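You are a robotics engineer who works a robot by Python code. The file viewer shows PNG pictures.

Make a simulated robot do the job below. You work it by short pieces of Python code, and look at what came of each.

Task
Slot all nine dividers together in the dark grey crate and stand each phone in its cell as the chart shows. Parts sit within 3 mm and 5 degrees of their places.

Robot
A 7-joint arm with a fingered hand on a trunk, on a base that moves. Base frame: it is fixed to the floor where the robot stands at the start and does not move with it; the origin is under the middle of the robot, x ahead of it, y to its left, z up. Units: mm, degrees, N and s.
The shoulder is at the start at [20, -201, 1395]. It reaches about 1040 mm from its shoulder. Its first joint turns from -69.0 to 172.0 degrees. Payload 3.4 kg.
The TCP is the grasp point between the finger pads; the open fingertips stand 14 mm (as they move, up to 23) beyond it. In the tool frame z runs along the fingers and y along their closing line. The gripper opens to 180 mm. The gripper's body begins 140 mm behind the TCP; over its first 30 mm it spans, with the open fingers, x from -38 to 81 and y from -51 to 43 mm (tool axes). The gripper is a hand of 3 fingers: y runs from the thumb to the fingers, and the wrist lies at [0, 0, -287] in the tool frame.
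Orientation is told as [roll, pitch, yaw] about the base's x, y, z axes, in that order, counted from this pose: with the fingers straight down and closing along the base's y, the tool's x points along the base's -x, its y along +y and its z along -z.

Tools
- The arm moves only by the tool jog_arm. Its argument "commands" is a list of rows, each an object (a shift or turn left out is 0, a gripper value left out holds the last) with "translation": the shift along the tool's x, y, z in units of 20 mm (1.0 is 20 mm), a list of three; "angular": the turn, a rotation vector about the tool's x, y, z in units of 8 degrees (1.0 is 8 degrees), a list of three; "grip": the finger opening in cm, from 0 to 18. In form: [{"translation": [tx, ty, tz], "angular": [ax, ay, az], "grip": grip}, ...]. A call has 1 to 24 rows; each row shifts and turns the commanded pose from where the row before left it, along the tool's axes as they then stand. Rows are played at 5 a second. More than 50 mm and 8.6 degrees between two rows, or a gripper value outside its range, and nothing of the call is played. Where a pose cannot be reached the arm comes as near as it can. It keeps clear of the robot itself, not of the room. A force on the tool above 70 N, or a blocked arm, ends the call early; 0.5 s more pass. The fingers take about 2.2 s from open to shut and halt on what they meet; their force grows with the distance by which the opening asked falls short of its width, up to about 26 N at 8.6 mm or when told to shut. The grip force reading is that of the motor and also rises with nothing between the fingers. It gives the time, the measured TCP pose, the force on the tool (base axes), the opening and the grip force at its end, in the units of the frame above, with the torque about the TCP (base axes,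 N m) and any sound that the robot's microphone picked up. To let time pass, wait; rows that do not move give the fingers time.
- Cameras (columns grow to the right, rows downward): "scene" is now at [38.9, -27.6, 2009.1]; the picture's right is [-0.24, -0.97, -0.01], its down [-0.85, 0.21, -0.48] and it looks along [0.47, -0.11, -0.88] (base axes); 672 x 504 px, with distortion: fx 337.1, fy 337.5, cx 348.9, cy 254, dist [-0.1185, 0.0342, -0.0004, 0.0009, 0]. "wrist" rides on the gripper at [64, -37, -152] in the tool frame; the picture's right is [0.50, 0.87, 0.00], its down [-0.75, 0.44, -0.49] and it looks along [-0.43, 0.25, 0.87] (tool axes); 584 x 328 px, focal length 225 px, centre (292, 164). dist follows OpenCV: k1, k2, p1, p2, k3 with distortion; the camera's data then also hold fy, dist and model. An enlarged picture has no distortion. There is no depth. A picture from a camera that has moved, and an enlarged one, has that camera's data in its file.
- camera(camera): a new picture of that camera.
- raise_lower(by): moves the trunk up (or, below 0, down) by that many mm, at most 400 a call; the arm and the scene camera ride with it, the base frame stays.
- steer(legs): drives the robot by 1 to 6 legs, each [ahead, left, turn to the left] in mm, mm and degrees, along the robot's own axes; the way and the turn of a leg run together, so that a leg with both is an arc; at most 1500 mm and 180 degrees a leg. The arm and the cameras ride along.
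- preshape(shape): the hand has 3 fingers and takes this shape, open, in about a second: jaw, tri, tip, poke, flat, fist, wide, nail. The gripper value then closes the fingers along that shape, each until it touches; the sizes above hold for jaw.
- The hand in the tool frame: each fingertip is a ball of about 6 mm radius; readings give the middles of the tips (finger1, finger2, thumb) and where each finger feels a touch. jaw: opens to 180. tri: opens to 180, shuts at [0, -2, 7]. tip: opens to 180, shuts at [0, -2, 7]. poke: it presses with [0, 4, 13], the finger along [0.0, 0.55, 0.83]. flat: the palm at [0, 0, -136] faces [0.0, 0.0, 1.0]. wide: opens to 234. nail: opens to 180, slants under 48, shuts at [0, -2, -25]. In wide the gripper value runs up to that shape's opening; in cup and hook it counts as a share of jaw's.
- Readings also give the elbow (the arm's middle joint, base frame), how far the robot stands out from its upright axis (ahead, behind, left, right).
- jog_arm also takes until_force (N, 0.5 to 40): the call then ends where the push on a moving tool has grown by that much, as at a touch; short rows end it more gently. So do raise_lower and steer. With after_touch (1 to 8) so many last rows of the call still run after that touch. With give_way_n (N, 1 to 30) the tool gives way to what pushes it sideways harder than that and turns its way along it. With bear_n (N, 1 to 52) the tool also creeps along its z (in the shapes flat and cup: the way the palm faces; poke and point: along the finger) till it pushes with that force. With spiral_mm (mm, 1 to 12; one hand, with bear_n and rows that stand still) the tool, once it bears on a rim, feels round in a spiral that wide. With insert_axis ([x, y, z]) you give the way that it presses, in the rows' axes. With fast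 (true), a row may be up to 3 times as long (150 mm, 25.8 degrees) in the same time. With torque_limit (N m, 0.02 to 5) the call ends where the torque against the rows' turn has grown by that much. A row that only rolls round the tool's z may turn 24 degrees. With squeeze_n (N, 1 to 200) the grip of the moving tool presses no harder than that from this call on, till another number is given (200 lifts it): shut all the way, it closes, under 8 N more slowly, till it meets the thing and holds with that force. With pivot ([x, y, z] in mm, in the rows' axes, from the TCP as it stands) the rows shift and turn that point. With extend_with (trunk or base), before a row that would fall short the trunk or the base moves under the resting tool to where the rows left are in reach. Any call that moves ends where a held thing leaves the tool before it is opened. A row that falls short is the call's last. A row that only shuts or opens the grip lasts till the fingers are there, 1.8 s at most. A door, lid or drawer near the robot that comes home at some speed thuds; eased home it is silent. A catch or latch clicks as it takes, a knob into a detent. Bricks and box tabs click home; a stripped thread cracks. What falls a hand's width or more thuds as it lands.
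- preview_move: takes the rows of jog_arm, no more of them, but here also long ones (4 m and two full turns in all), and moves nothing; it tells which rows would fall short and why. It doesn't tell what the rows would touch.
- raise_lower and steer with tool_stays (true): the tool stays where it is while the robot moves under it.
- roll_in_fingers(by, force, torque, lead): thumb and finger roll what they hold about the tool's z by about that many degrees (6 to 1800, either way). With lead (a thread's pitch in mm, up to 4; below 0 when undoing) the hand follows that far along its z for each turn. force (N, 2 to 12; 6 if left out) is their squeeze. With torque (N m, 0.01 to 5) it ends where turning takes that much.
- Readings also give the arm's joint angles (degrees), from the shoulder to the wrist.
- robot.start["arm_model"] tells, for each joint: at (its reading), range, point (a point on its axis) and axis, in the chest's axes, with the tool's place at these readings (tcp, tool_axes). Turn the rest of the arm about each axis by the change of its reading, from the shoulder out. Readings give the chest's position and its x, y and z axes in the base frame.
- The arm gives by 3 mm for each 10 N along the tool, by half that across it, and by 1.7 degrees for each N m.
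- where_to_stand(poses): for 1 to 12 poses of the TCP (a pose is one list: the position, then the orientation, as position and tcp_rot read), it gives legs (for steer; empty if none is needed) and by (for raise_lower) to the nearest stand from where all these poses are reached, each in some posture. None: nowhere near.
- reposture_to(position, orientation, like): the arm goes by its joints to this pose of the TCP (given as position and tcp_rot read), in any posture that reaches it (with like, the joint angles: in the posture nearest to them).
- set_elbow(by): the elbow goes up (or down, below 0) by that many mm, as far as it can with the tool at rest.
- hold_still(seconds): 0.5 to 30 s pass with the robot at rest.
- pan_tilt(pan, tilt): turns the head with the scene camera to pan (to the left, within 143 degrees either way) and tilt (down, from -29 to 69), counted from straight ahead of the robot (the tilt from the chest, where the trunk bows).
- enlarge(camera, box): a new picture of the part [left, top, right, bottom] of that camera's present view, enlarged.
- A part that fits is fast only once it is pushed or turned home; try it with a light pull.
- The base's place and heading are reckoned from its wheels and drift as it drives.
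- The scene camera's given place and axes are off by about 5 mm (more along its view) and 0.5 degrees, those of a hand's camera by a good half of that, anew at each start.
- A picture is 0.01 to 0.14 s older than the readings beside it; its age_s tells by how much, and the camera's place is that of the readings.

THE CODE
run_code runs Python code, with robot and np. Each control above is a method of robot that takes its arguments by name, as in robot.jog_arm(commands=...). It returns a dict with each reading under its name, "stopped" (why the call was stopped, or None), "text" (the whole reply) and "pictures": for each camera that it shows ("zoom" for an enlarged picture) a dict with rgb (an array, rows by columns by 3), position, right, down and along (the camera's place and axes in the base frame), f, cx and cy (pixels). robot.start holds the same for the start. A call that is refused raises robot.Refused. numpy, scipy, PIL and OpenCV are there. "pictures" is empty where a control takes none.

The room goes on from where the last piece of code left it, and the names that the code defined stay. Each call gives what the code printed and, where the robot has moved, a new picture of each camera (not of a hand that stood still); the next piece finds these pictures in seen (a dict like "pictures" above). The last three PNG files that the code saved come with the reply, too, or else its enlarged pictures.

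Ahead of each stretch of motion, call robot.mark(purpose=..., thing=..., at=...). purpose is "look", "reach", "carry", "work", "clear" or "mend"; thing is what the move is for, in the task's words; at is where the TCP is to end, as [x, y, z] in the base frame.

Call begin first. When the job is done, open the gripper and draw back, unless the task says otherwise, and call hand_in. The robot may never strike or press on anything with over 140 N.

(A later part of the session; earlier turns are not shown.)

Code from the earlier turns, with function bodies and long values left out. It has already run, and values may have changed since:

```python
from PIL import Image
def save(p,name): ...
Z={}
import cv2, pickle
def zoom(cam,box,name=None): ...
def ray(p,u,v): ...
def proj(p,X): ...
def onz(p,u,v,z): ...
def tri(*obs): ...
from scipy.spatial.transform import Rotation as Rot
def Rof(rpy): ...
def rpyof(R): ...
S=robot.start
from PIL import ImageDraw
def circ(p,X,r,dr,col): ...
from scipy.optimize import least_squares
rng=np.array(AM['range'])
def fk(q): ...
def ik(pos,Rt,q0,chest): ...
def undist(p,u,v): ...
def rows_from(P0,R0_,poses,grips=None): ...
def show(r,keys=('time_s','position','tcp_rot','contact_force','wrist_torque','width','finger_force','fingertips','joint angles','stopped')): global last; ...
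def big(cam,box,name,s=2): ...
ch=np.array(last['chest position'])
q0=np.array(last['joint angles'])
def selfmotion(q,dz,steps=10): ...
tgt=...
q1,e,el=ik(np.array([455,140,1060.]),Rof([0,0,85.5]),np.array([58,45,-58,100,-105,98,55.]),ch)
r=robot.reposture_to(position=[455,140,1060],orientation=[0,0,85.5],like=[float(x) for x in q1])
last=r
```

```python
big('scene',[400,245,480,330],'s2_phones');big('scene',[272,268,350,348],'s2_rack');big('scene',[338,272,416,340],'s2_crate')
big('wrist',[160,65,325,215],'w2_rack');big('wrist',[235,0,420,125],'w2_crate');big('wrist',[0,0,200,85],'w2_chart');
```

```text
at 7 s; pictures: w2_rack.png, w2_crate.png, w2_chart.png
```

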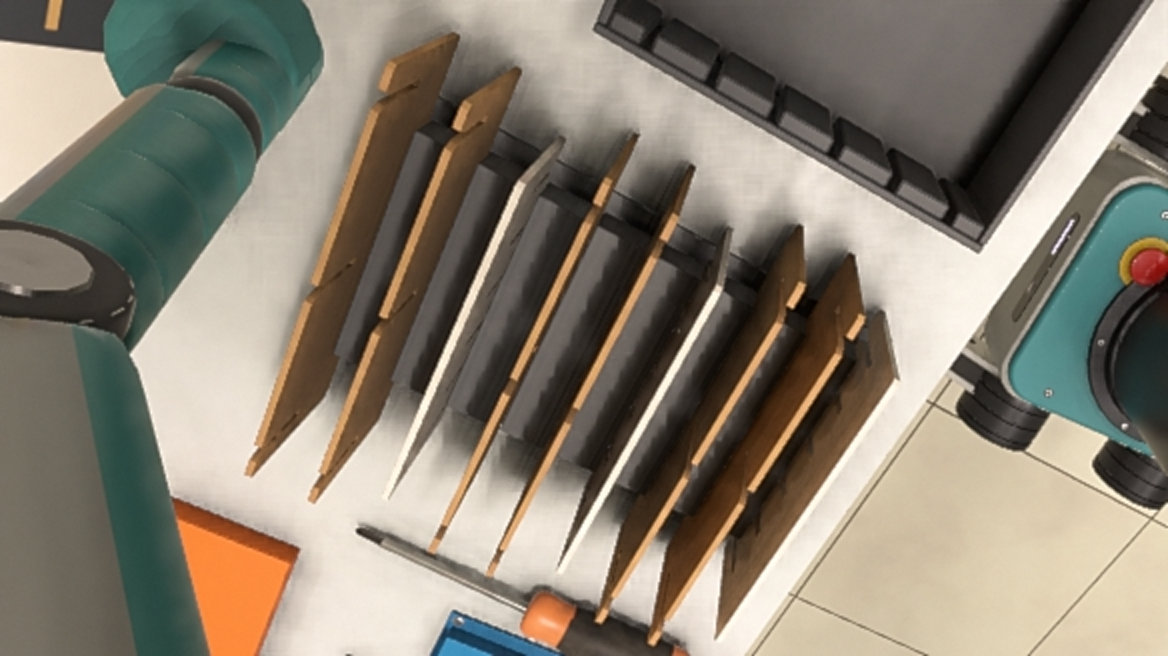

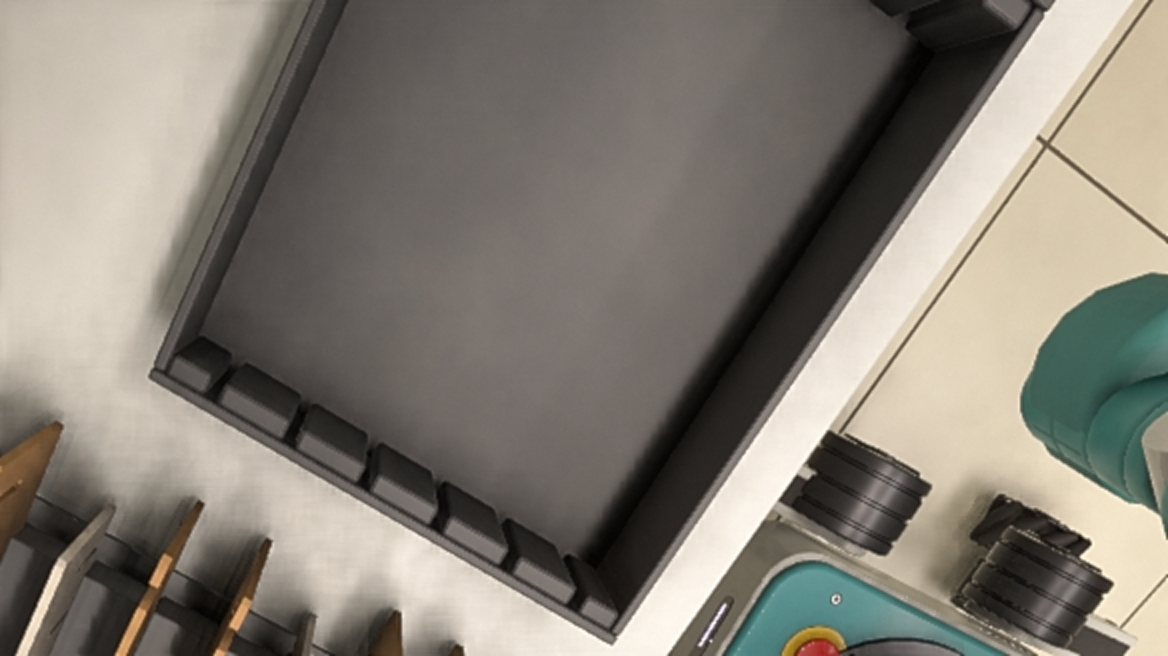

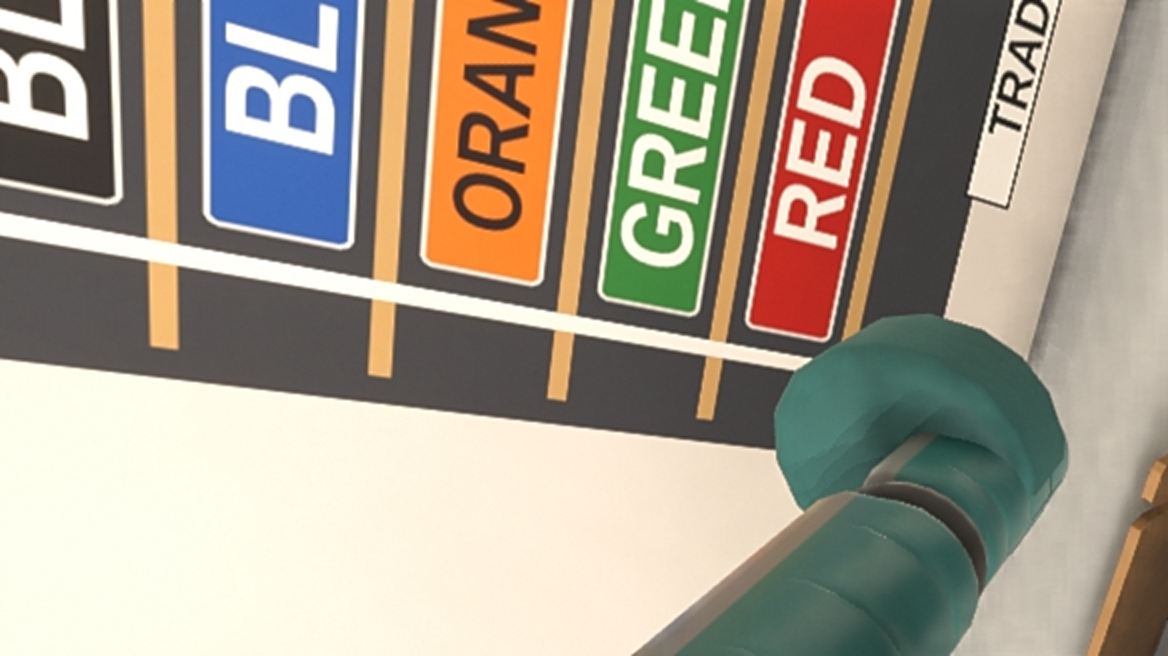

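```python
import time
def mosaic(cam,box,name,k=4):
    # stitched undistorted enlargement of box at k times
    W,H=(584,328) if cam=='wrist' else (672,504); f0=224.6 if cam=='wrist' else 337.1
    tw,th=W/k*0.96,H/k*0.96
    l,t,r_,b=box; nx=max(1,int(np.ceil((r_-l)/tw)));ny=max(1,int(np.ceil((b-t)/th)))
    tiles=[]
    for j in range(ny):
        for i in range(nx):
            cx=l+(i+.5)*(r_-l)/nx;cy=t+(j+.5)*(b-t)/ny
            cx=np.clip(cx,W/k/2,W-W/k/2);cy=np.clip(cy,H/k/2,H-H/k/2)
            tiles.append(zoom(cam,[cx-W/k/2,cy-H/k/2,cx+W/k/2,cy+H/k/2]))
    F=f0*k
    x0=min((-.5-p['cx'])/p['f'] for p in tiles);x1=max((p['rgb'].shape[1]-.5-p['cx'])/p['f'] for p in tiles)
    y0=min((-.5-p['cy'])/p['f'] for p in tiles);y1=max((p['rgb'].shape[0]-.5-p['cy'])/p['f'] for p in tiles)
    w,h=int((x1-x0)*F),int((y1-y0)*F);CX,CY=-x0*F-.5,-y0*F-.5
    acc=np.zeros((h,w,3),np.float32);ws=np.zeros((h,w),np.float32)
    for p in tiles:
        s=F/p['f'];M=np.array([[s,0,CX-s*p['cx']],[0,s,CY-s*p['cy']]])
        hh,ww=p['rgb'].shape[:2];yy,xx=np.mgrid[:hh,:ww]
        wt=(np.minimum(np.minimum(xx,ww-1-xx),np.minimum(yy,hh-1-yy))+.05).astype(np.float32)
        wt=cv2.warpAffine(wt,M,(w,h));acc+=cv2.warpAffine(p['rgb'].astype(np.float32),M,(w,h),flags=cv2.INTER_CUBIC,borderMode=cv2.BORDER_REPLICATE)*wt[...,None];ws+=wt
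    q={kk:tiles[0][kk] for kk in ('position','right','down','along')}
    q.update(rgb=np.clip(acc/np.maximum(ws,1e-6)[...,None],0,255).astype(np.uint8),f=F,cx=CX,cy=CY,cam=cam,tcp=(np.array(last['position']),np.array(last['tcp_rot'])),t=last['time_s'],tips=np.array(last['fingertips']))
    Z[name]=q;save(q,name+'.png');return q
t0=time.time()
q=mosaic('wrist',[150,0,425,232],'w2',5);print(q['rgb'].shape,time.time()-t0)
Pp,Rr=np.array(last['position']),Rof(last['tcp_rot'])
print(Rr.T@(q['position']-Pp),Rr.T@q['right'],Rr.T@q['down'],Rr.T@q['along'])
for n in ['w1_crate']:
    q=Z[n];Pp,Rr=q['tcp'][0],Rof(q['tcp'][1]);print(Rr.T@(q['position']-Pp),Rr.T@q['right'],Rr.T@q['down'],Rr.T@q['along'])
for n in ['rack2','s1_rack','s2_rack']: print([Z[n][k].tolist() for k in ('position','right','along')])
```

```text
(1179, 1507, 3) 11.758118152618408
[  64.29  -37.94 -153.29] [ 0.5   0.87 -0.  ] [-0.75  0.43 -0.49] [-0.43  0.25  0.87]
[  62.27  -37.21 -153.76] [ 0.5   0.87 -0.  ] [-0.75  0.43 -0.49] [-0.43  0.25  0.87]
[[38.9, -27.6, 2009.1], [-0.2358, -0.9718, -0.0054], [0.4655, -0.1081, -0.8784]]
[[38.4, 235.4, 2009.1], [-0.2323, -0.9726, -0.0051], [0.4659, -0.1067, -0.8784]]
[[41.1, 237.9, 2007.9], [-0.2323, -0.9726, -0.0032], [0.4647, -0.1081, -0.8789]]
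at 7 s; pictures: w2.png
```

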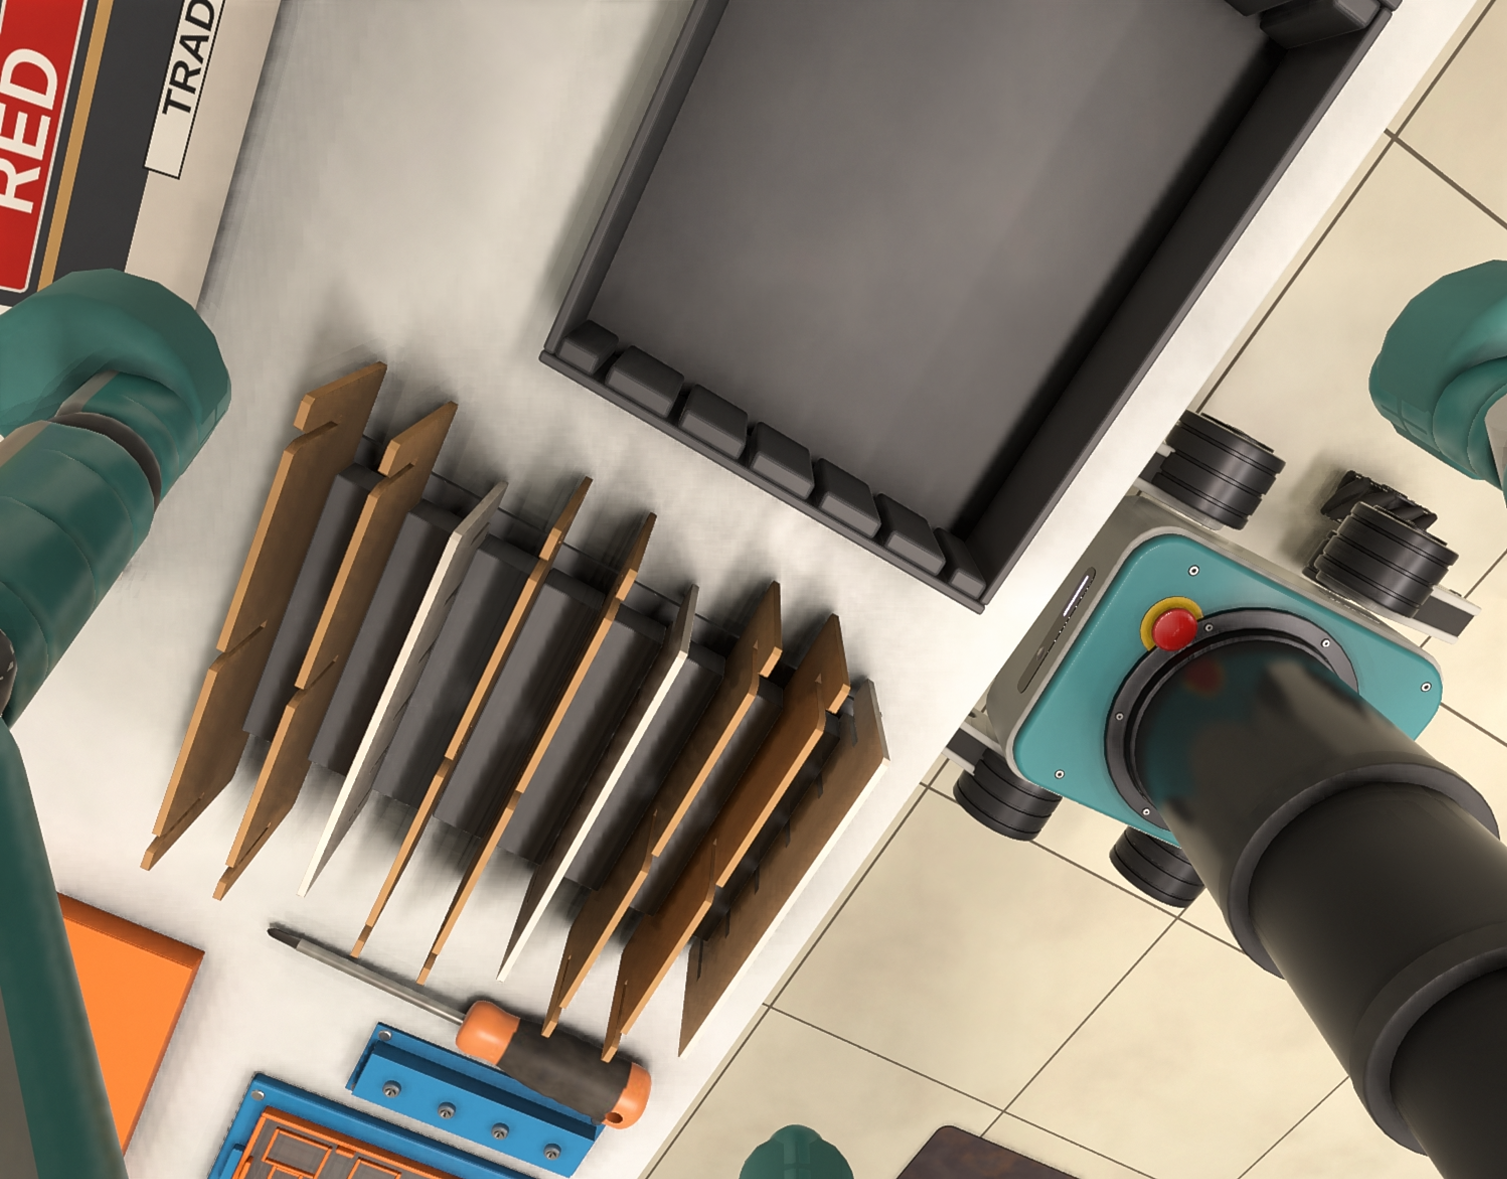

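```python
for k in ['rack2','crate2','phones2','chart2']: Z[k]['cam']='scene';Z[k]['stand0']=True
def camR(p):
    M=np.stack([p['right'],p['down'],p['along']],1);U,_,Vt=np.linalg.svd(M);return U@Vt
def Rz(a): return Rot.from_euler('z',a,degrees=True).as_matrix()
def corr(p,C):
    Rc=camR(p);c=C[p['cam']]
    pos=p['position']+Rc@c[:3];Rn=Rc@Rot.from_rotvec(np.radians(c[3:6])).as_matrix()
    if p.get('stand0'):
        d=C['drift'];pos=Rz(d[2])@pos+[d[0],d[1],0];Rn=Rz(d[2])@Rn
    q=dict(p);q.update(position=pos,right=Rn[:,0],down=Rn[:,1],along=Rn[:,2]);return q
obsP={'w2':{9:[(305,397),(146,868)],8:[(392,440),(218,898)],7:[(456,533),(302,894)],6:[(555,532),(356,955)],5:[(633,572),(422,981)],4:[(683,654),(501,979)],3:[(776,649),(546,1034)],2:[(846,687),(606,1060)],1:[(885,761),(681,1055)]},
's1_rack':{9:[(943,61),(300,156)],8:[(955,144),(305,241)],7:[(913,236),(368,318)],6:[(983,313),(316,414)],5:[(994,400),(321,504)],4:[(950,499),(387,586)],3:[(1023,581),(334,689)],2:[(1036,674),(340,785)],1:[(991,780),(409,872)]},
'rack2':{9:[(947,63),(313,161)],8:[(952,145),(309,244)],7:[(900,237),(364,321)],6:[(959,314),(303,416)],5:[(963,401),(299,505)],4:[(909,499),(357,588)],3:[(970,581),(292,691)],2:[(974,675),(288,786)],1:[(919,779),(346,876)]},
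'w1_rack':{9:[(351,488),(654,639)],8:[(395,454),(700,607)],7:[(470,430),(726,567)],6:[(490,376),(798,547)],5:[(540,333),None],4:[(623,309),None],3:[(650,245),None],2:[(709,197),None],1:[(801,168),None]}}
obsC={'crate2':{'FL':(175,188),'FR':(1016,57),'NL':(219,894),'NR':(1117,745),'NLb':(274,953),'NRb':(1128,809)},
's1_crate':{'FL':(205,214),'FR':(991,94),'NL':(310,866),'NR':(1151,731),'NLb':(314,932),'NRb':(1116,803)},
'w1_crate':{'FR':(228,421),'NL':(909,366),'NR':(506,74),'FL':(609,628),'NRb':(478,27),'FRb':(232,345)},
'w2':{'FL':(538,357),'NL':(982,612)}}
par=dict(scene=np.zeros(6),wrist=np.zeros(6),drift=np.zeros(3),crate=np.array([430,40,-4.5,170,204,845,790.]),dims=np.array([195,162,857.]),pl=np.array([[370+27.3*i,290-2.1*i,-4.5] for i in range(9)]))
def pack(par): return np.concatenate([np.ravel(v) for v in par.values()])
def unpack(x,like):
    o={};i=0
    for k,v in like.items():
        n=np.size(v);o[k]=x[i:i+n].reshape(np.shape(v));i+=n
    return o
def res(x):
    p=unpack(x,par);out=[]
    for v,ob in obsP.items():
        c=corr(Z[v],p)
        for i,e in ob.items():
            X,Y,a=p['pl'][i-1];L=p['dims'][1 if i in(1,4,7) else 0]
            for sg,uv in zip((-1,1),e):
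                if uv is not None: out+=list(proj(c,np.array([X,Y,p['dims'][2]])+Rz(a)@[0,sg*L/2,0])-uv)
    X,Y,a,Lx,Ly,zt,zb=p['crate']
    for v,ob in obsC.items():
        c=corr(Z[v],p)
        for n,uv in ob.items():
            out+=list(proj(c,np.array([X,Y,zb if n[-1]=='b' else zt])+Rz(a)@[Lx/2*(1 if n[0]=='F' else -1),Ly/2*(1 if n[1]=='L' else -1),0])-uv)
    return np.r_[np.array(out)/1.2,p['scene']/[5,5,8,.5,.5,.5],p['wrist']/[3,3,3,.3,.3,.3],p['drift']/[5,5,.5]]
s=least_squares(res,pack(par),loss='soft_l1');par=unpack(s.x,par)
for k,v in par.items():print(k,v)
print(np.sqrt(np.mean(s.fun**2)),np.abs(s.fun).max());print(s.fun.round(1))
cov=np.linalg.inv(s.jac.T@s.jac);print(np.sqrt(np.diag(cov))[:28])
```

```text
scene [-3.19  3.67 -0.27  0.16 -0.63  0.13]
wrist [-4.17  1.24  0.09 -0.29  0.07  0.16]
drift [ 0.71  1.41 -0.08]
crate [442.49  56.69  -4.32 173.62 208.07 824.66 764.71]
dims [198.78 164.23 844.15]
pl [[379.01 307.31  -4.29]
 [406.92 305.43  -4.29]
 [434.98 303.25  -4.25]
 [462.93 301.04  -4.28]
 [490.96 299.09  -4.34]
 [518.95 296.97  -4.34]
 [546.91 294.7   -4.25]
 [575.05 292.82  -4.24]
 [603.15 290.79  -4.26]]
0.8225862160239426 3.6369982590268064
[ 1.2  0.6 -0.4  0.1  0.6  3.  -0.1 -0.1  0.2  0.5 -0.5  0.8  0.6 -1.1 -0.9 -0.5 -0.5 -0.2 -1.4  0.4  0.  -1.6 -0.6 -0.   0.9  0.  -0.  -0.5 -0.  -0.7 -0.2
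 -1.4  1.5 -2.2  1.   0.5  1.1 -0.6 -1.   0.6  1.4 -1.1 -0.4  0.   0.2 -0.4  0.5  0.2 -0.7  0.  -0.1  0.2  0.9  0.5  0.5 -0.2  0.1 -0.1  0.7  0.2 -0.9  0.
 -0.1  0.2 -0.4  0.9 -0.2 -0.  -0.9 -0.2 -0.3  0.4  0.  -0.5 -0.2 -0.2 -1.  -0.6  0.6  0.5 -0.5 -0.2 -0.   0.2 -0.5 -0.3  0.1  0.8 -0.7 -0.2  0.5  0.9 -0.1
 -0.2 -1.4  0.1  0.1 -0.6  0.4 -0.  -0.1 -0.9  0.4  0.4  0.1 -0.3  0.2 -2.  -0.9 -0.1 -0.1 -0.1 -0.5 -1.7  0.1  2.   0.1 -0.2 -1.8 -1.  -0.1 -1.1  0.   0.3
  0.8  0.4  0.8 -0.4  0.2  0.1  0.7  0.2  0.7  0.2  1.4  0.3 -0.3 -0.3  1.2  0.5  0.5  0.7 -3.6 -0.1  0.1  0.8  0.1 -0.6 -0.8  0.6  2.2 -0.6 -0.8  0.5 -0.
 -0.4  0.5 -0.2 -1.1  0.   0.7 -0.1 -2.9  0.7  0.4  1.9 -1.4  0.3  1.2 -1.  -0.4  0.9 -1.2  0.6 -0.6  0.7 -0.   0.3 -1.3  0.3 -1.4  0.4  0.  -1.   0.2  0.5
  0.1  0.3 -0.2]
[2.45 3.59 6.58 0.15 0.16 0.24 1.93 2.04 2.59 0.1  0.15 0.24 1.26 2.2  0.04 1.64 0.9  0.28 1.47 1.75 5.09 5.57 1.66 1.38 4.93 1.54 2.11 0.31]
at 7 s; pictures: none, as the robot has not moved
```

```python
CAMT=np.array([63.9,-37.2,-152.6])
def RP(yaw,roll=0,pitch=0): return Rof([roll,pitch,yaw])
cmd=dict(p=np.array([455,140,1060.]),R=RP(85.5))
def path(wps,step=40,astep=8,blend=25,ease=True):
    """wps: list of (pos,R). returns list of poses along a corner-rounded path from cmd"""
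    Ps=[cmd['p']]+[np.array(w[0],float) for w in wps];Rs=[cmd['R']]+[w[1] for w in wps]
    dense=[];rv=[]
    for i in range(len(Ps)-1):
        a=Rot.from_matrix(Rs[i].T@Rs[i+1]).as_rotvec()
        L=max(np.linalg.norm(Ps[i+1]-Ps[i]),np.degrees(np.linalg.norm(a))*step/astep);n=max(1,int(np.ceil(L)))
        for k in range(n): dense.append(Ps[i]+(Ps[i+1]-Ps[i])*k/n);rv.append(Rs[i]@Rot.from_rotvec(a*k/n).as_matrix())
    dense.append(Ps[-1]);rv.append(Rs[-1]);dense=np.array(dense);N=len(dense)
    sm=np.array([dense[i-min(blend,i,N-1-i):i+min(blend,i,N-1-i)+1].mean(0) for i in range(N)])
    n=max(1,int(np.ceil((N-1)/step)))
    if ease and n>=2:
        w=np.r_[.5,np.ones(n-1),.5] if n<4 else np.r_[.45,.8,np.ones(n-2),.7,.3]
    else: w=np.ones(n)
    idx=np.round(np.cumsum(w)/w.sum()*(N-1)).astype(int)
    return [(sm[i],rv[i]) for i in idx]
def tcp_from_cam(p):
    Rc=camR(p);Mt=np.stack([[0.5,0.866025,0],np.cross([-.43,.2483,.868],[0.5,0.866025,0]),[-.43,.2483,.868]],1)
    Mt=globals().get('MT',Mt);U,_,Vt=np.linalg.svd(Mt);Mt=U@Vt
    Rt=Rc@Mt.T;return p['position']-Rt@CAMT,Rt
CL=[]
def jog(poses,grip=None,**kw):
    grips=grip if isinstance(grip,(list,tuple)) else [grip]*len(poses)
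    out=None
    for i in range(0,len(poses),24):
        ps=poses[i:i+24]
        r=robot.jog_arm(commands=rows_from(cmd['p'],cmd['R'],ps,grips[i:i+24]),**kw)
        cmd['p'],cmd['R']=np.array(ps[-1][0],float),ps[-1][1]
        show(r)
        if 'wrist' in r['pictures']:
            w=r['pictures']['wrist'];tp,tR=tcp_from_cam(w)
            CL.append((cmd['p'].copy(),cmd['R'].copy(),np.array(r['position']),np.array(r['tcp_rot']),w['position'],camR(w)))
            print('  cmd',cmd['p'],rpyof(cmd['R']),' camTCP',tp,rpyof(tR))
        if r['stopped']: break
    return r
ps=path([([598.7,273,965],RP(85.7)),([598.7,273,900],RP(85.7))],blend=45)
print(len(ps),robot.preview_move(commands=rows_from(cmd['p'],cmd['R'],ps))['text'])
robot.mark(purpose='reach',thing='brown divider',at=[598.7,273,900])
r=jog(ps,grip=2.2)
```

```text
10 every row is in reach
fingertips at the last pose, as now bent (base frame): [[545.0, 194.0, 893.0], [557.0, 359.0, 893.0], [695.0, 266.0, 893.0]]
{'time_s': 10.0, 'position': [599.6, 270.7, 899.3], 'tcp_rot': [0.0, 0.1, 85.5], 'contact_force': [0.4, -0.3, 0.1], 'wrist_torque': [-0.01, 0.01, -0.02], 'width': 21.9, 'finger_force': 0.0, 'fingertips': [[14.5, 8.8, 6.9], [-13.2, 7.9, 7.5], [0.6, -15.7, 6.8]], 'joint angles': [63.0, 13.0, -71.9, 59.3, -118.6, 85.9, 47.8], 'stopped': None}
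  >> ["joints allow a turn about the tool's z of: [130.0, -220.0]"]
at 10 s; pictures: scene, wrist
```

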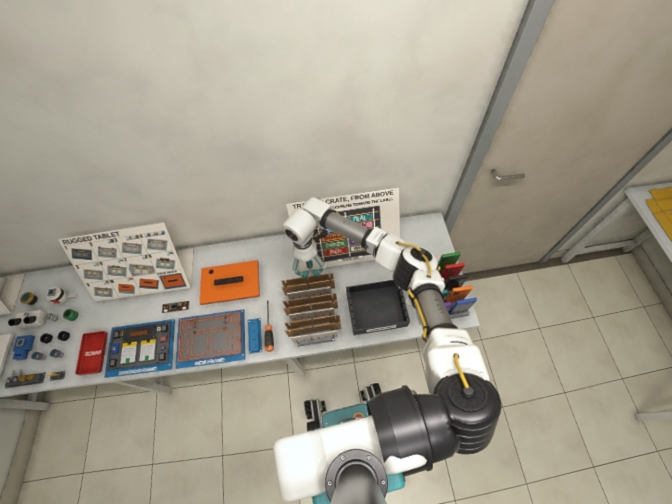

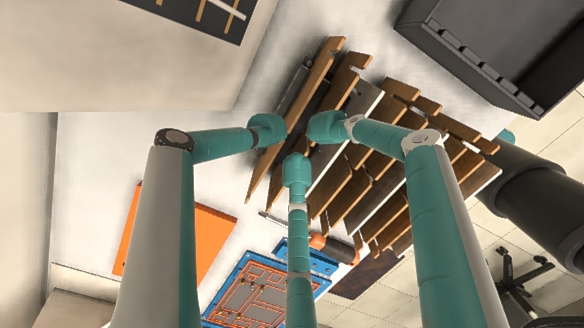

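```python
print(r['pictures'].keys())
big('scene',[275,235,345,300],'s3_hand')
big('wrist',[235,100,365,200],'w3_tips')
q=mosaic('wrist',[230,0,560,270],'w3',4);print(q['rgb'].shape);print(tcp_from_cam(q)[0],rpyof(tcp_from_cam(q)[1]))
```

```text
dict_keys([])
(1107, 1463, 3)
[598.94 270.91 898.48] [-0.09  0.32 85.55]
at 10 s; pictures: s3_hand.png, w3_tips.png, w3.png
```

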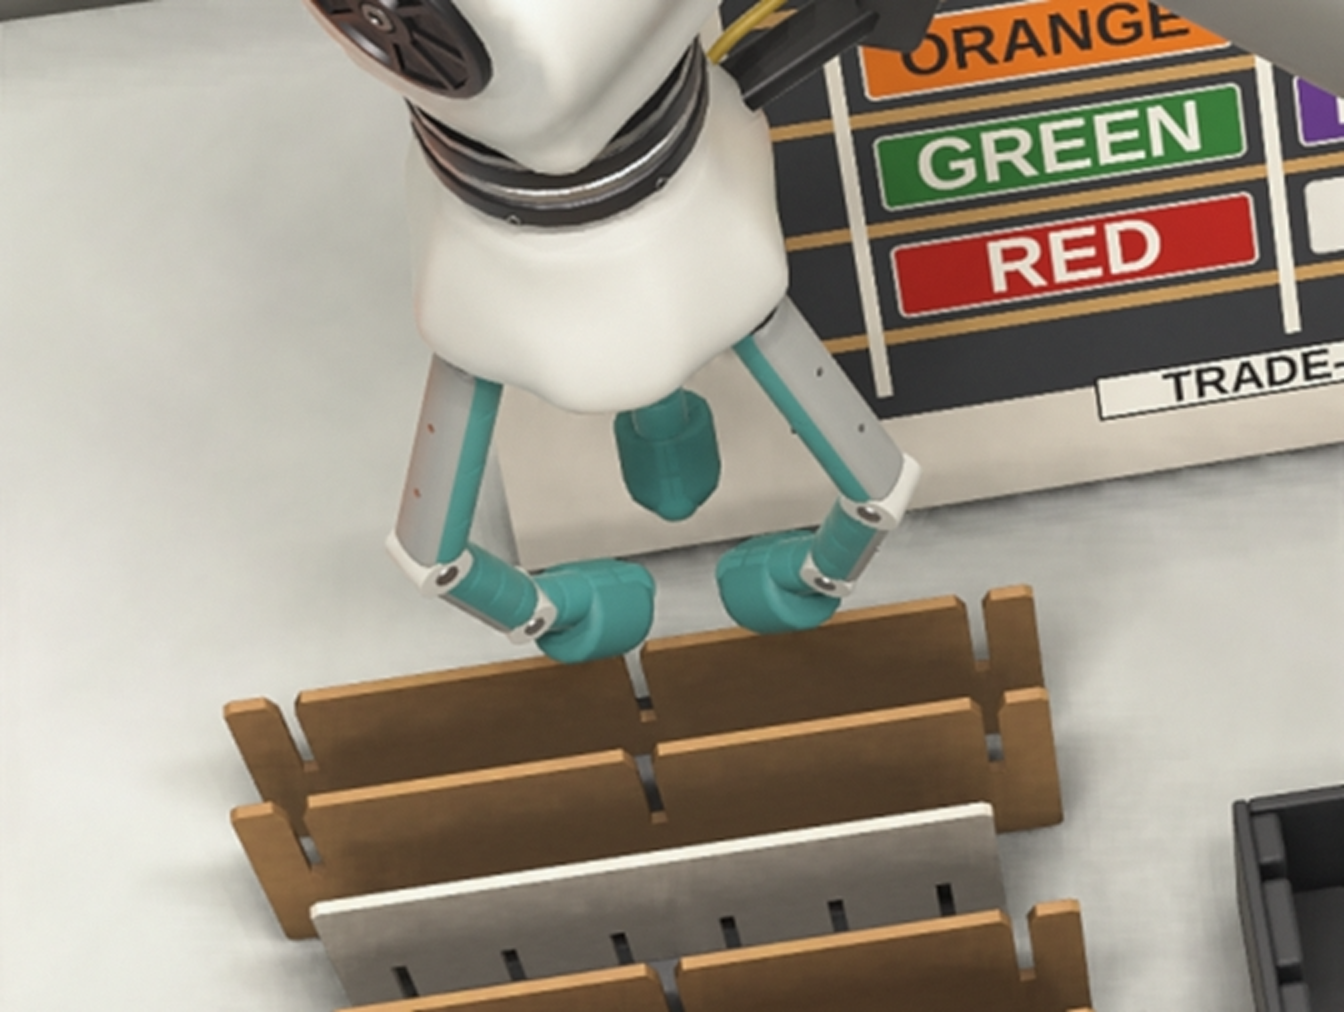

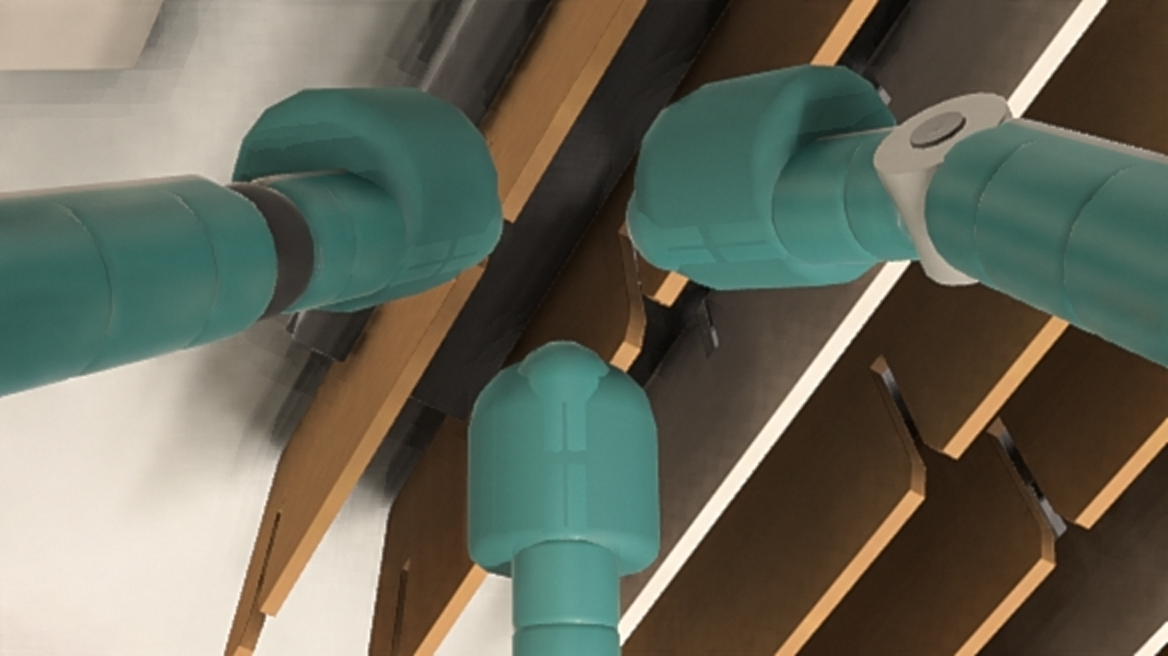

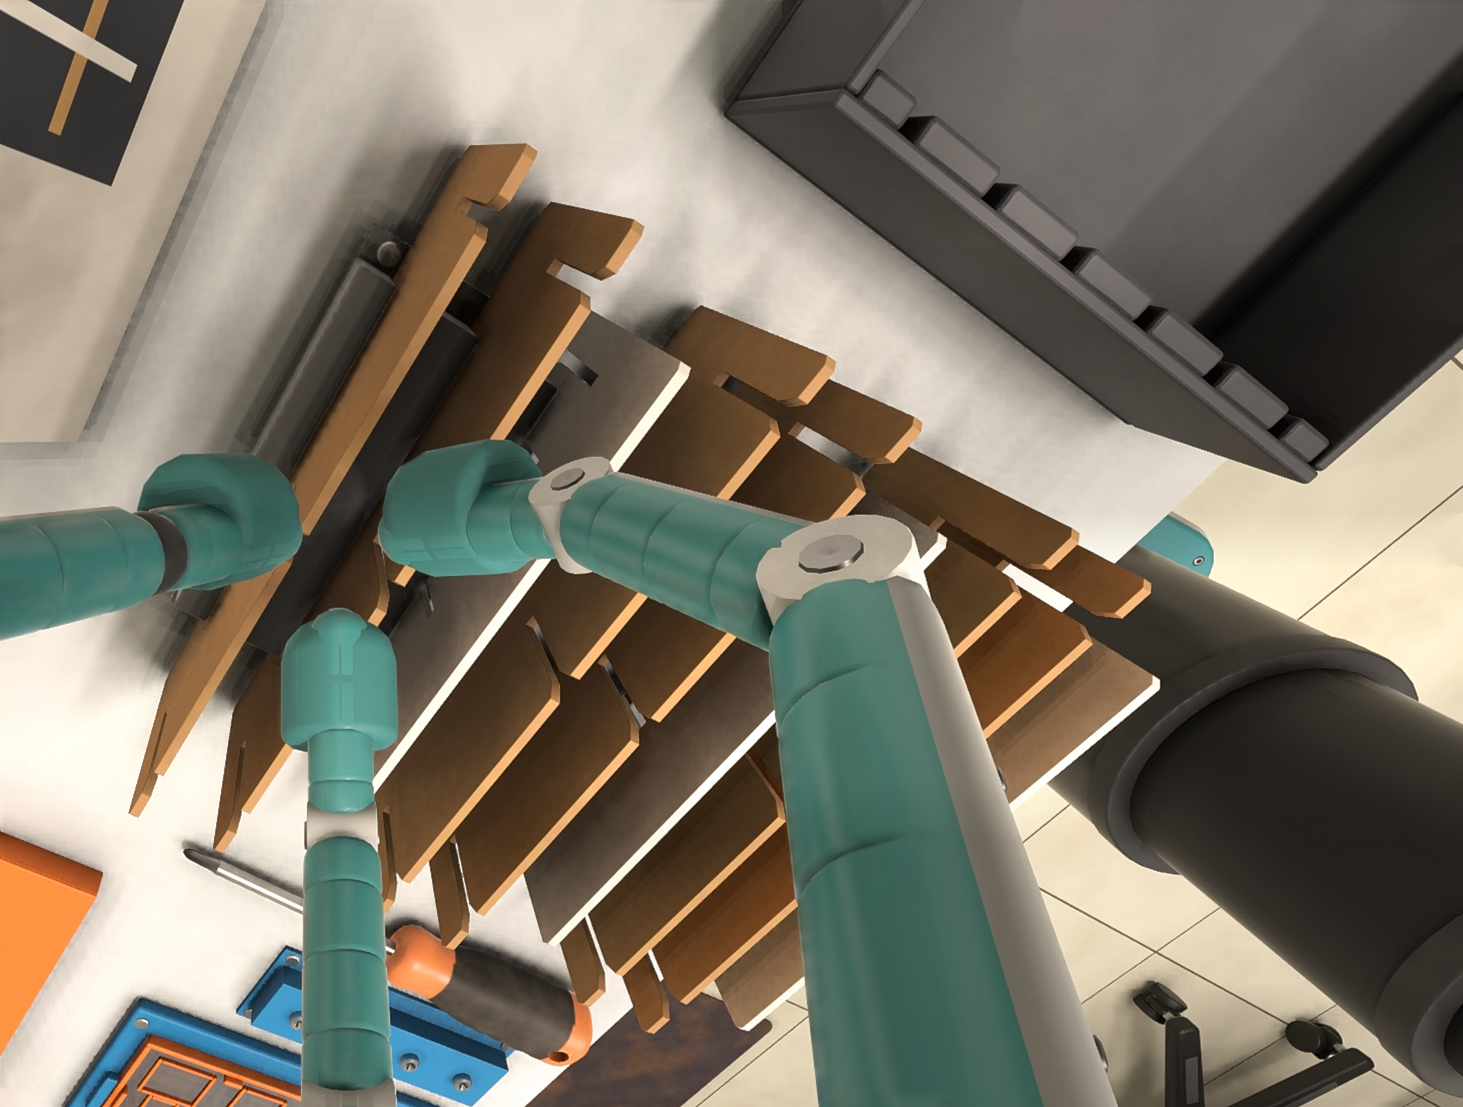

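```python
obsP['w3']={9:[(531,148),(133,815)],8:[(638,222),(219,848)],7:[(685,366),None],6:[(830,360),None],5:[(917,421),(449,946)],4:[None,(548,943)],3:[(1074,533),(586,1003)],2:[(1147,582),(649,1031)],1:[(1155,681),(744,1029)]}
obsC['w3']={'NL':(1309,484),'FLb':(725,113)}
s=least_squares(res,pack(par),loss='soft_l1');par=unpack(s.x,par)
for k,v in par.items():print(k,v)
print(np.sqrt(np.mean(s.fun**2)),np.abs(s.fun).max());print(s.fun.round(1))
cov=np.linalg.inv(s.jac.T@s.jac);print(np.sqrt(np.diag(cov))[:28])
tp,tR=np.array(last['position']),Rof(last['tcp_rot'])
for n in ['s3_hand','w3_tips']:
    im=Image.fromarray(Z[n]['rgb']);dr=ImageDraw.Draw(im)
    for t in last['fingertips']:
        circ(corr(Z[n],par),tp+tR@np.array(t),6,dr,'red')
    im.save(n+'_o.png')
```

```text
scene [-5.77  4.31  4.24  0.14 -0.52  0.02]
wrist [-5.42  4.83  0.24  0.11  0.35  0.17]
drift [ 1.09  2.86 -0.08]
crate [441.68  57.28  -4.25 172.71 207.09 826.41 766.45]
dims [197.48 162.98 845.05]
pl [[378.31 306.89  -4.12]
 [406.13 304.78  -4.18]
 [434.1  302.74  -4.14]
 [461.96 300.45  -4.21]
 [489.82 298.55  -4.18]
 [517.74 296.55  -4.18]
 [545.51 294.35  -4.13]
 [573.49 292.19  -4.06]
 [601.3  290.28  -4.16]]
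0.9301550162792679 3.776185164887049
[ 3.4  0.4  0.  -0.1  1.7  2.1  0.3 -0.4  0.9  0.5 -0.3  0.7  0.8 -1.5 -0.9 -0.3 -0.5 -0.8 -1.2  0.5  0.1 -1.9 -0.6 -0.3  0.5 -0.3 -0.1 -0.2 -0.4 -1.2 -0.1
 -1.2  0.5 -2.2  1.1  1.   1.  -0.2 -0.3  0.7  1.5 -1.6  0.5  0.1 -0.7 -0.5  0.8  0.2 -1.4 -0.4  0.1  0.2  0.5  0.2  1.1 -0.  -0.3 -0.1  1.4 -0.1 -1.6  0.
  0.1  0.3 -0.6  0.9  0.4  0.2 -2.2  0.  -0.2  1.2  0.1 -0.3  0.  -0.2 -0.7 -1.3  1.1  0.5 -1.2 -0.4 -0.1  0.1 -0.9 -0.8 -0.1  0.8 -0.9 -0.6  0.6  1.2 -0.4
 -0.2 -1.  -0.1 -0.3 -0.6  0.3  0.3 -0.1 -0.7  0.7  0.8 -0.8 -0.  -0.  -1.  -0.1  0.5  0.   0.4 -0.4 -1.3 -0.1  2.2  0.7  0.2 -2.  -1.   0.1 -0.9 -0.4  0.
  0.7  0.2  0.7 -1.  -0.1 -0.6 -0.1 -0.9 -0.2 -0.7 -0.4 -0.  -0.3  0.2 -0.3  0.4 -0.8  2.1  0.3 -0.9  0.5  0.2  0.7  0.2 -1.1  1.   0.5  0.7  0.7 -0.4 -1.9
  1.2 -0.1  1.  -1.4  0.   0.7 -1.4 -2.  -0.5  1.1 -0.1  0.3 -0.5  1.3  0.5  1.4  0.7 -3.8  0.1  0.5  1.   0.  -0.8 -0.8  0.6  2.4 -0.9 -0.6  0.5 -0.4 -0.4
 -0.   0.   0.1  0.6  0.5 -0.3 -1.8  0.6  1.2  2.8 -1.   1.1  1.8 -0.1  0.9  1.6 -1.5  0.9 -0.2 -0.3 -0.2 -0.4 -1.2  0.9  0.5  0.3 -1.   0.  -1.8  1.6  0.1
  0.4  1.2  0.6  0.2  0.6 -0.2]
[1.96 3.39 3.13 0.14 0.09 0.08 0.68 1.75 2.77 0.07 0.06 0.07 0.42 0.54 0.04 0.36 0.31 0.09 0.31 0.38 3.22 3.28 0.3  0.31 3.21 0.47 0.32 0.17]
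at 10 s; pictures: s3_hand_o.png, w3_tips_o.png
```

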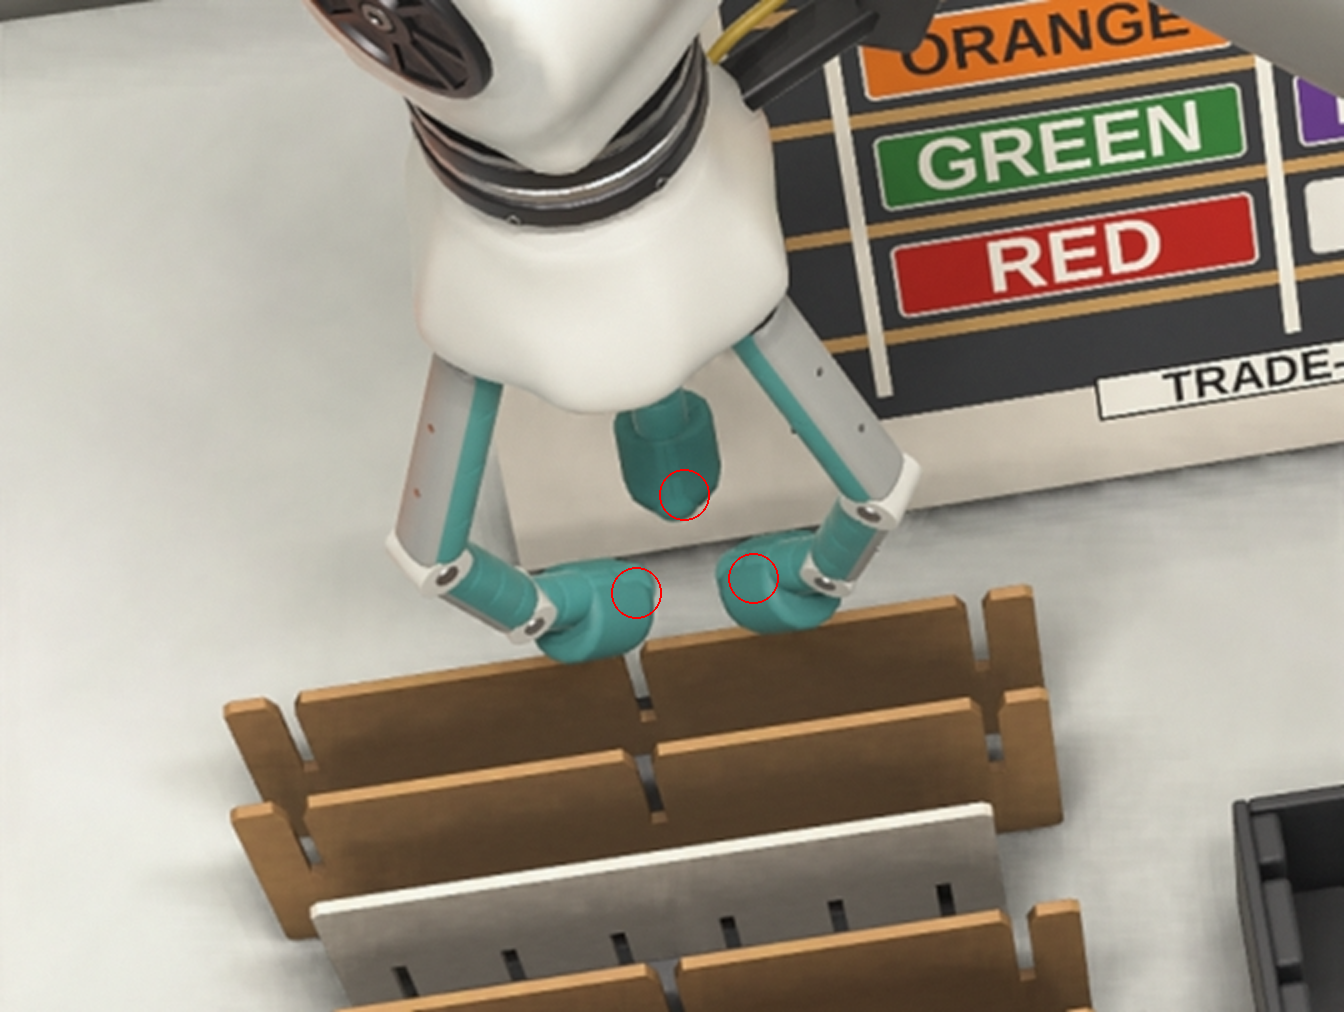

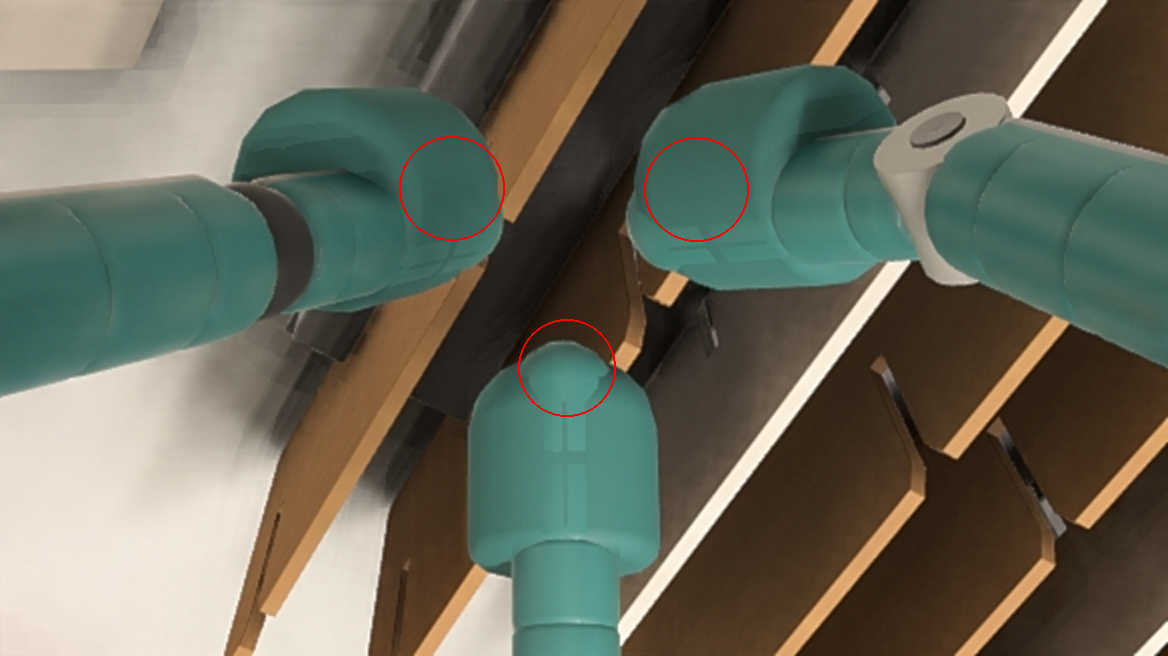

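```python
samp=[(S['pictures']['wrist'],(np.array(S['position']),np.array(S['tcp_rot'])))]+[(Z[n],Z[n]['tcp']) for n in ['w1_crate','w2','w3']]
for p,(tp,rp) in samp:
    Rt=Rof(rp);M=Rt.T@camR(p);print(Rt.T@(p['position']-tp),np.round(M[:,0],4).tolist(),np.round(M[:,2],4).tolist())
a=np.radians(29.7);MT=np.stack([[.5,.8660254,0],[0,0,0],[-.8660254*np.sin(a),.5*np.sin(a),np.cos(a)]],1);MT[:,1]=np.cross(MT[:,2],MT[:,0]);print(MT.T)
def toolcam(p,C):
    c=C['wrist'];Rn=MT@Rot.from_rotvec(np.radians(c[3:6])).as_matrix()
    q=dict(p);q.update(position=CAMT+MT@c[:3],right=Rn[:,0],down=Rn[:,1],along=Rn[:,2]);return q
stn={'w1_rack':0,'w1_crate':0,'w2':1,'w3':2,'s1_rack':3,'s1_crate':3,'rack2':4,'crate2':4,'s3_hand':5}
obsP['s3_hand']={9:[(1030,589),(224,709)],8:[(1045,691),(231,814)],7:[(991,808),(311,911)],6:[(1078,903),None]}
tipobs=[('w3_tips',last['fingertips'][1],(562,389)),('w3_tips',last['fingertips'][0],(679,217)),('w3_tips',last['fingertips'][2],(451,213)),('f2',S['fingertips'][1],(591,92))]
par['st']=np.zeros((6,6));tips3=np.array(last['fingertips'])
def corr2(v,p):
    c=corr(Z[v],p);d=p['st'][stn[v]]
    Rn=Rot.from_rotvec(np.radians(d[3:])).as_matrix()
    c.update(position=c['position']+d[:3],right=Rn@c['right'],down=Rn@c['down'],along=Rn@c['along']);return c
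def res(x):
    p=unpack(x,par);out=[]
    for v,ob in obsP.items():
        c=corr2(v,p)
        for i,e in ob.items():
            X,Y,a=p['pl'][i-1];L=p['dims'][1 if i in(1,4,7) else 0]
            for sg,uv in zip((-1,1),e):
                if uv is not None: out+=list(proj(c,np.array([X,Y,p['dims'][2]])+Rz(a)@[0,sg*L/2,0])-uv)
    X,Y,a,Lx,Ly,zt,zb=p['crate']
    for v,ob in obsC.items():
        c=corr2(v,p)
        for n,uv in ob.items():
            out+=list((proj(c,np.array([X,Y,zb if n[-1]=='b' else zt])+Rz(a)@[Lx/2*(1 if n[0]=='F' else -1),Ly/2*(1 if n[1]=='L' else -1),0])-uv)/1.5)
    tr=[]
    for v,t,uv in tipobs: tr+=list((proj(toolcam(Z[v],p),t)-uv)/5)
    tp,tR=tcp_from_cam(Z['w3']);tr+=list((proj(corr2('s3_hand',p),tp+p['st'][2,:3]+tR@tips3[2])-(676,495))/3)
    return np.r_[np.array(out)/1.0,tr,p['scene']/[5,5,8,.5,.5,.5],p['wrist']/[3,3,3,.3,.3,.3],p['drift']/[5,5,.5],(p['st']/[SG,SG,SG,SA,SA,SA]).ravel()]
for SG,SA in ((.02,.003),(.7,.08)):
    s=least_squares(res,pack(par),loss='soft_l1');par=unpack(s.x,par)
    print('---',SG,s.cost)
    for k,v in par.items():print(k,v if k!='pl' else v[[0,4,8]])
    print(np.sqrt(np.mean(s.fun**2)),np.abs(s.fun).max(),s.fun[-61:-51])
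    cov=np.linalg.inv(s.jac.T@s.jac);print(np.sqrt(np.diag(cov))[:28])
```

```text
[  64.06  -36.57 -151.62] [0.5003, 0.8659, 0.0015] [-0.4267, 0.245, 0.8706]
[  62.27  -37.21 -153.76] [0.4993, 0.8664, -0.001] [-0.4252, 0.246, 0.871]
[  64.29  -37.94 -153.29] [0.499, 0.8666, -0.0002] [-0.427, 0.246, 0.8701]
[  63.11  -36.34 -152.09] [0.5007, 0.8656, -0.0006] [-0.4264, 0.2473, 0.8701]
[[ 0.5   0.87  0.  ]
 [-0.75  0.43 -0.5 ]
 [-0.43  0.25  0.87]]
--- 0.02 87.0848646073654
scene [-6.92  5.58  9.06  0.11 -0.43  0.15]
wrist [-4.39  2.41  2.62  0.06  0.22  0.27]
drift [ 0.58  3.17 -0.05]
crate [441.39  57.06  -4.39 172.44 206.73 823.45 763.62]
dims [197.22 162.81 842.26]
pl [[378.68 306.37  -4.26]
 [489.98 297.77  -4.32]
 [601.23 289.27  -4.3 ]]
st [[ 0. -0. -0. -0.  0. -0.]
 [-0.  0. -0. -0.  0.  0.]
 [ 0.  0.  0.  0. -0. -0.]
 [ 0.  0. -0.  0. -0.  0.]
 [ 0.  0.  0.  0. -0. -0.]
 [-0. -0. -0. -0.  0. -0.]]
0.9683639061471776 4.39593062585385 [ 0.83 -0.25  3.4  -1.68 -0.26 -0.96  0.51  0.86  0.69 -0.36]
[1.91 3.08 1.43 0.14 0.09 0.07 0.44 0.5  0.87 0.05 0.05 0.05 0.36 0.49 0.04 0.28 0.25 0.08 0.32 0.34 0.98 1.17 0.23 0.24 0.96 0.34 0.27 0.15]
--- 0.7 72.71233018072823
scene [-8.42  4.93  4.5   0.15 -0.33  0.18]
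wrist [-3.63  1.99  0.5  -0.03  0.1   0.27]
drift [-0.48  1.57 -0.02]
crate [441.22  55.98  -4.4  172.89 207.24 825.07 765.29]
dims [197.76 163.24 843.88]
pl [[378.41 305.93  -4.25]
 [489.94 297.28  -4.34]
 [601.53 288.66  -4.33]]
st [[ 0.15 -0.47  0.   -0.   -0.02  0.01]
 [-0.54 -0.03 -0.83  0.05  0.02 -0.01]
 [ 0.33  0.37  1.1  -0.06 -0.01 -0.02]
 [-0.11  0.02 -0.19 -0.02  0.    0.03]
 [-0.01  0.03  0.62  0.02 -0.02 -0.  ]
 [ 0.1   0.05 -0.39  0.01  0.01 -0.03]]
0.8553950518312133 3.1611286165780257 [ 0.14  0.08  2.31 -0.86 -0.75 -0.13  0.1   0.2  -0.65  0.19]
[3.21 3.21 3.11 0.15 0.15 0.15 0.53 0.46 1.   0.09 0.1  0.15 2.   2.17 0.11 0.69 0.69 0.17 0.54 0.63 1.44 1.64 0.57 0.49 1.37 0.84 0.88 0.22]
at 10 s; pictures: none, as the robot has not moved
```

```python
a=np.radians(29.49);MT=np.stack([[.5,.8660254,0],[0,0,0],[-.8660254*np.sin(a),.5*np.sin(a),np.cos(a)]],1);MT[:,1]=np.cross(MT[:,2],MT[:,0]);CAMT=np.array([64.0,-37,-152.4])
SG,SA=.5,.05
s=least_squares(res,pack(par),loss='soft_l1');par=unpack(s.x,par)
for k,v in par.items():print(k,v)
def onplane(c,u,v,P0,n):
    o,d=ray(c,u,v);return o+d*((P0-o)@n)/(d@n)
def ortho(c,O,U,V,ur,vr,s=8,name=None,grid=10):
    us=np.arange(ur[0],ur[1],np.sign(ur[1]-ur[0])/s);vs=np.arange(vr[0],vr[1],np.sign(vr[1]-vr[0])/s)
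    X=np.asarray(O)+us[None,:,None]*np.asarray(U)+vs[:,None,None]*np.asarray(V)
    uv=proj(c,X).astype(np.float32);im=cv2.remap(c['rgb'],uv[...,0],uv[...,1],cv2.INTER_CUBIC)
    raw=im.copy()
    if grid:
        for g in np.arange(np.ceil(min(ur)/grid)*grid,max(ur),grid):
            i=int(round(abs(g-ur[0])*s));cv2.line(im,(i,0),(i,10),(255,0,0),1);cv2.line(im,(i,im.shape[0]-10),(i,im.shape[0]),(255,0,0),1);cv2.putText(im,'%d'%g,(i-10,22),0,.4,(255,0,0),1)
        for g in np.arange(np.ceil(min(vr)/grid)*grid,max(vr),grid):
            i=int(round(abs(g-vr[0])*s));cv2.line(im,(0,i),(10,i),(255,0,0),1);cv2.putText(im,'%d'%g,(12,i+4),0,.4,(255,0,0),1)
    if name: Image.fromarray(im).save(name+'.png')
    return im,raw
def plane_of(i,side):
    X,Y,a=par['pl'][i-1];M=Rz(a);return np.array([X,Y,0])+M[:,0]*1.5*side,M[:,1],np.array([0,0,1.])
ims=[ortho(corr2('s1_rack',par),*plane_of(2,-1),(110,-110),(855,755),6)[0],ortho(corr2('s1_rack',par),*plane_of(1,-1),(110,-110),(855,755),6)[0]]
Image.fromarray(np.vstack(ims)).save('o1.png')
X,Y,a,Lx,Ly,zt,zb=par['crate'];M=Rz(a)
ims=[]
for v in ['w3','w2','w1_crate','s1_crate','crate2']:
    ims.append(ortho(corr2(v,par),[X,Y,zt],M[:,0],M[:,1],(-95,95),(110,84),8)[0])
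Image.fromarray(np.vstack(ims)).save('o2.png')
ims=[]
for v in ['w1_crate','s1_crate','crate2']:
    ims.append(ortho(corr2(v,par),[X,Y,zt],M[:,0],M[:,1],(-95,95),(-84,-110),8)[0])
Image.fromarray(np.vstack(ims)).save('o3.png')
```

```text
scene [-7.52  4.61  4.3   0.14 -0.39  0.12]
wrist [-3.99  2.77  0.3  -0.02  0.15  0.23]
drift [ 0.03  1.99 -0.03]
crate [441.38  56.4   -4.35 172.84 207.18 825.62 765.8 ]
dims [197.73 163.22 844.44]
pl [[378.34 306.21  -4.19]
 [406.19 304.11  -4.27]
 [434.15 301.98  -4.24]
 [462.   299.69  -4.31]
 [489.86 297.68  -4.28]
 [517.81 295.52  -4.28]
 [545.52 293.34  -4.23]
 [573.59 291.21  -4.19]
 [601.43 289.18  -4.27]]
st [[ 0.06 -0.24 -0.04 -0.   -0.01  0.01]
 [-0.4  -0.01 -0.54  0.02  0.02  0.  ]
 [ 0.31  0.19  0.93 -0.02 -0.01 -0.01]
 [-0.05  0.01 -0.13 -0.01  0.    0.02]
 [ 0.    0.02  0.39  0.01 -0.02 -0.  ]
 [ 0.04  0.02 -0.24  0.    0.01 -0.02]]
at 10 s; pictures: o1.png, o2.png, o3.png
```

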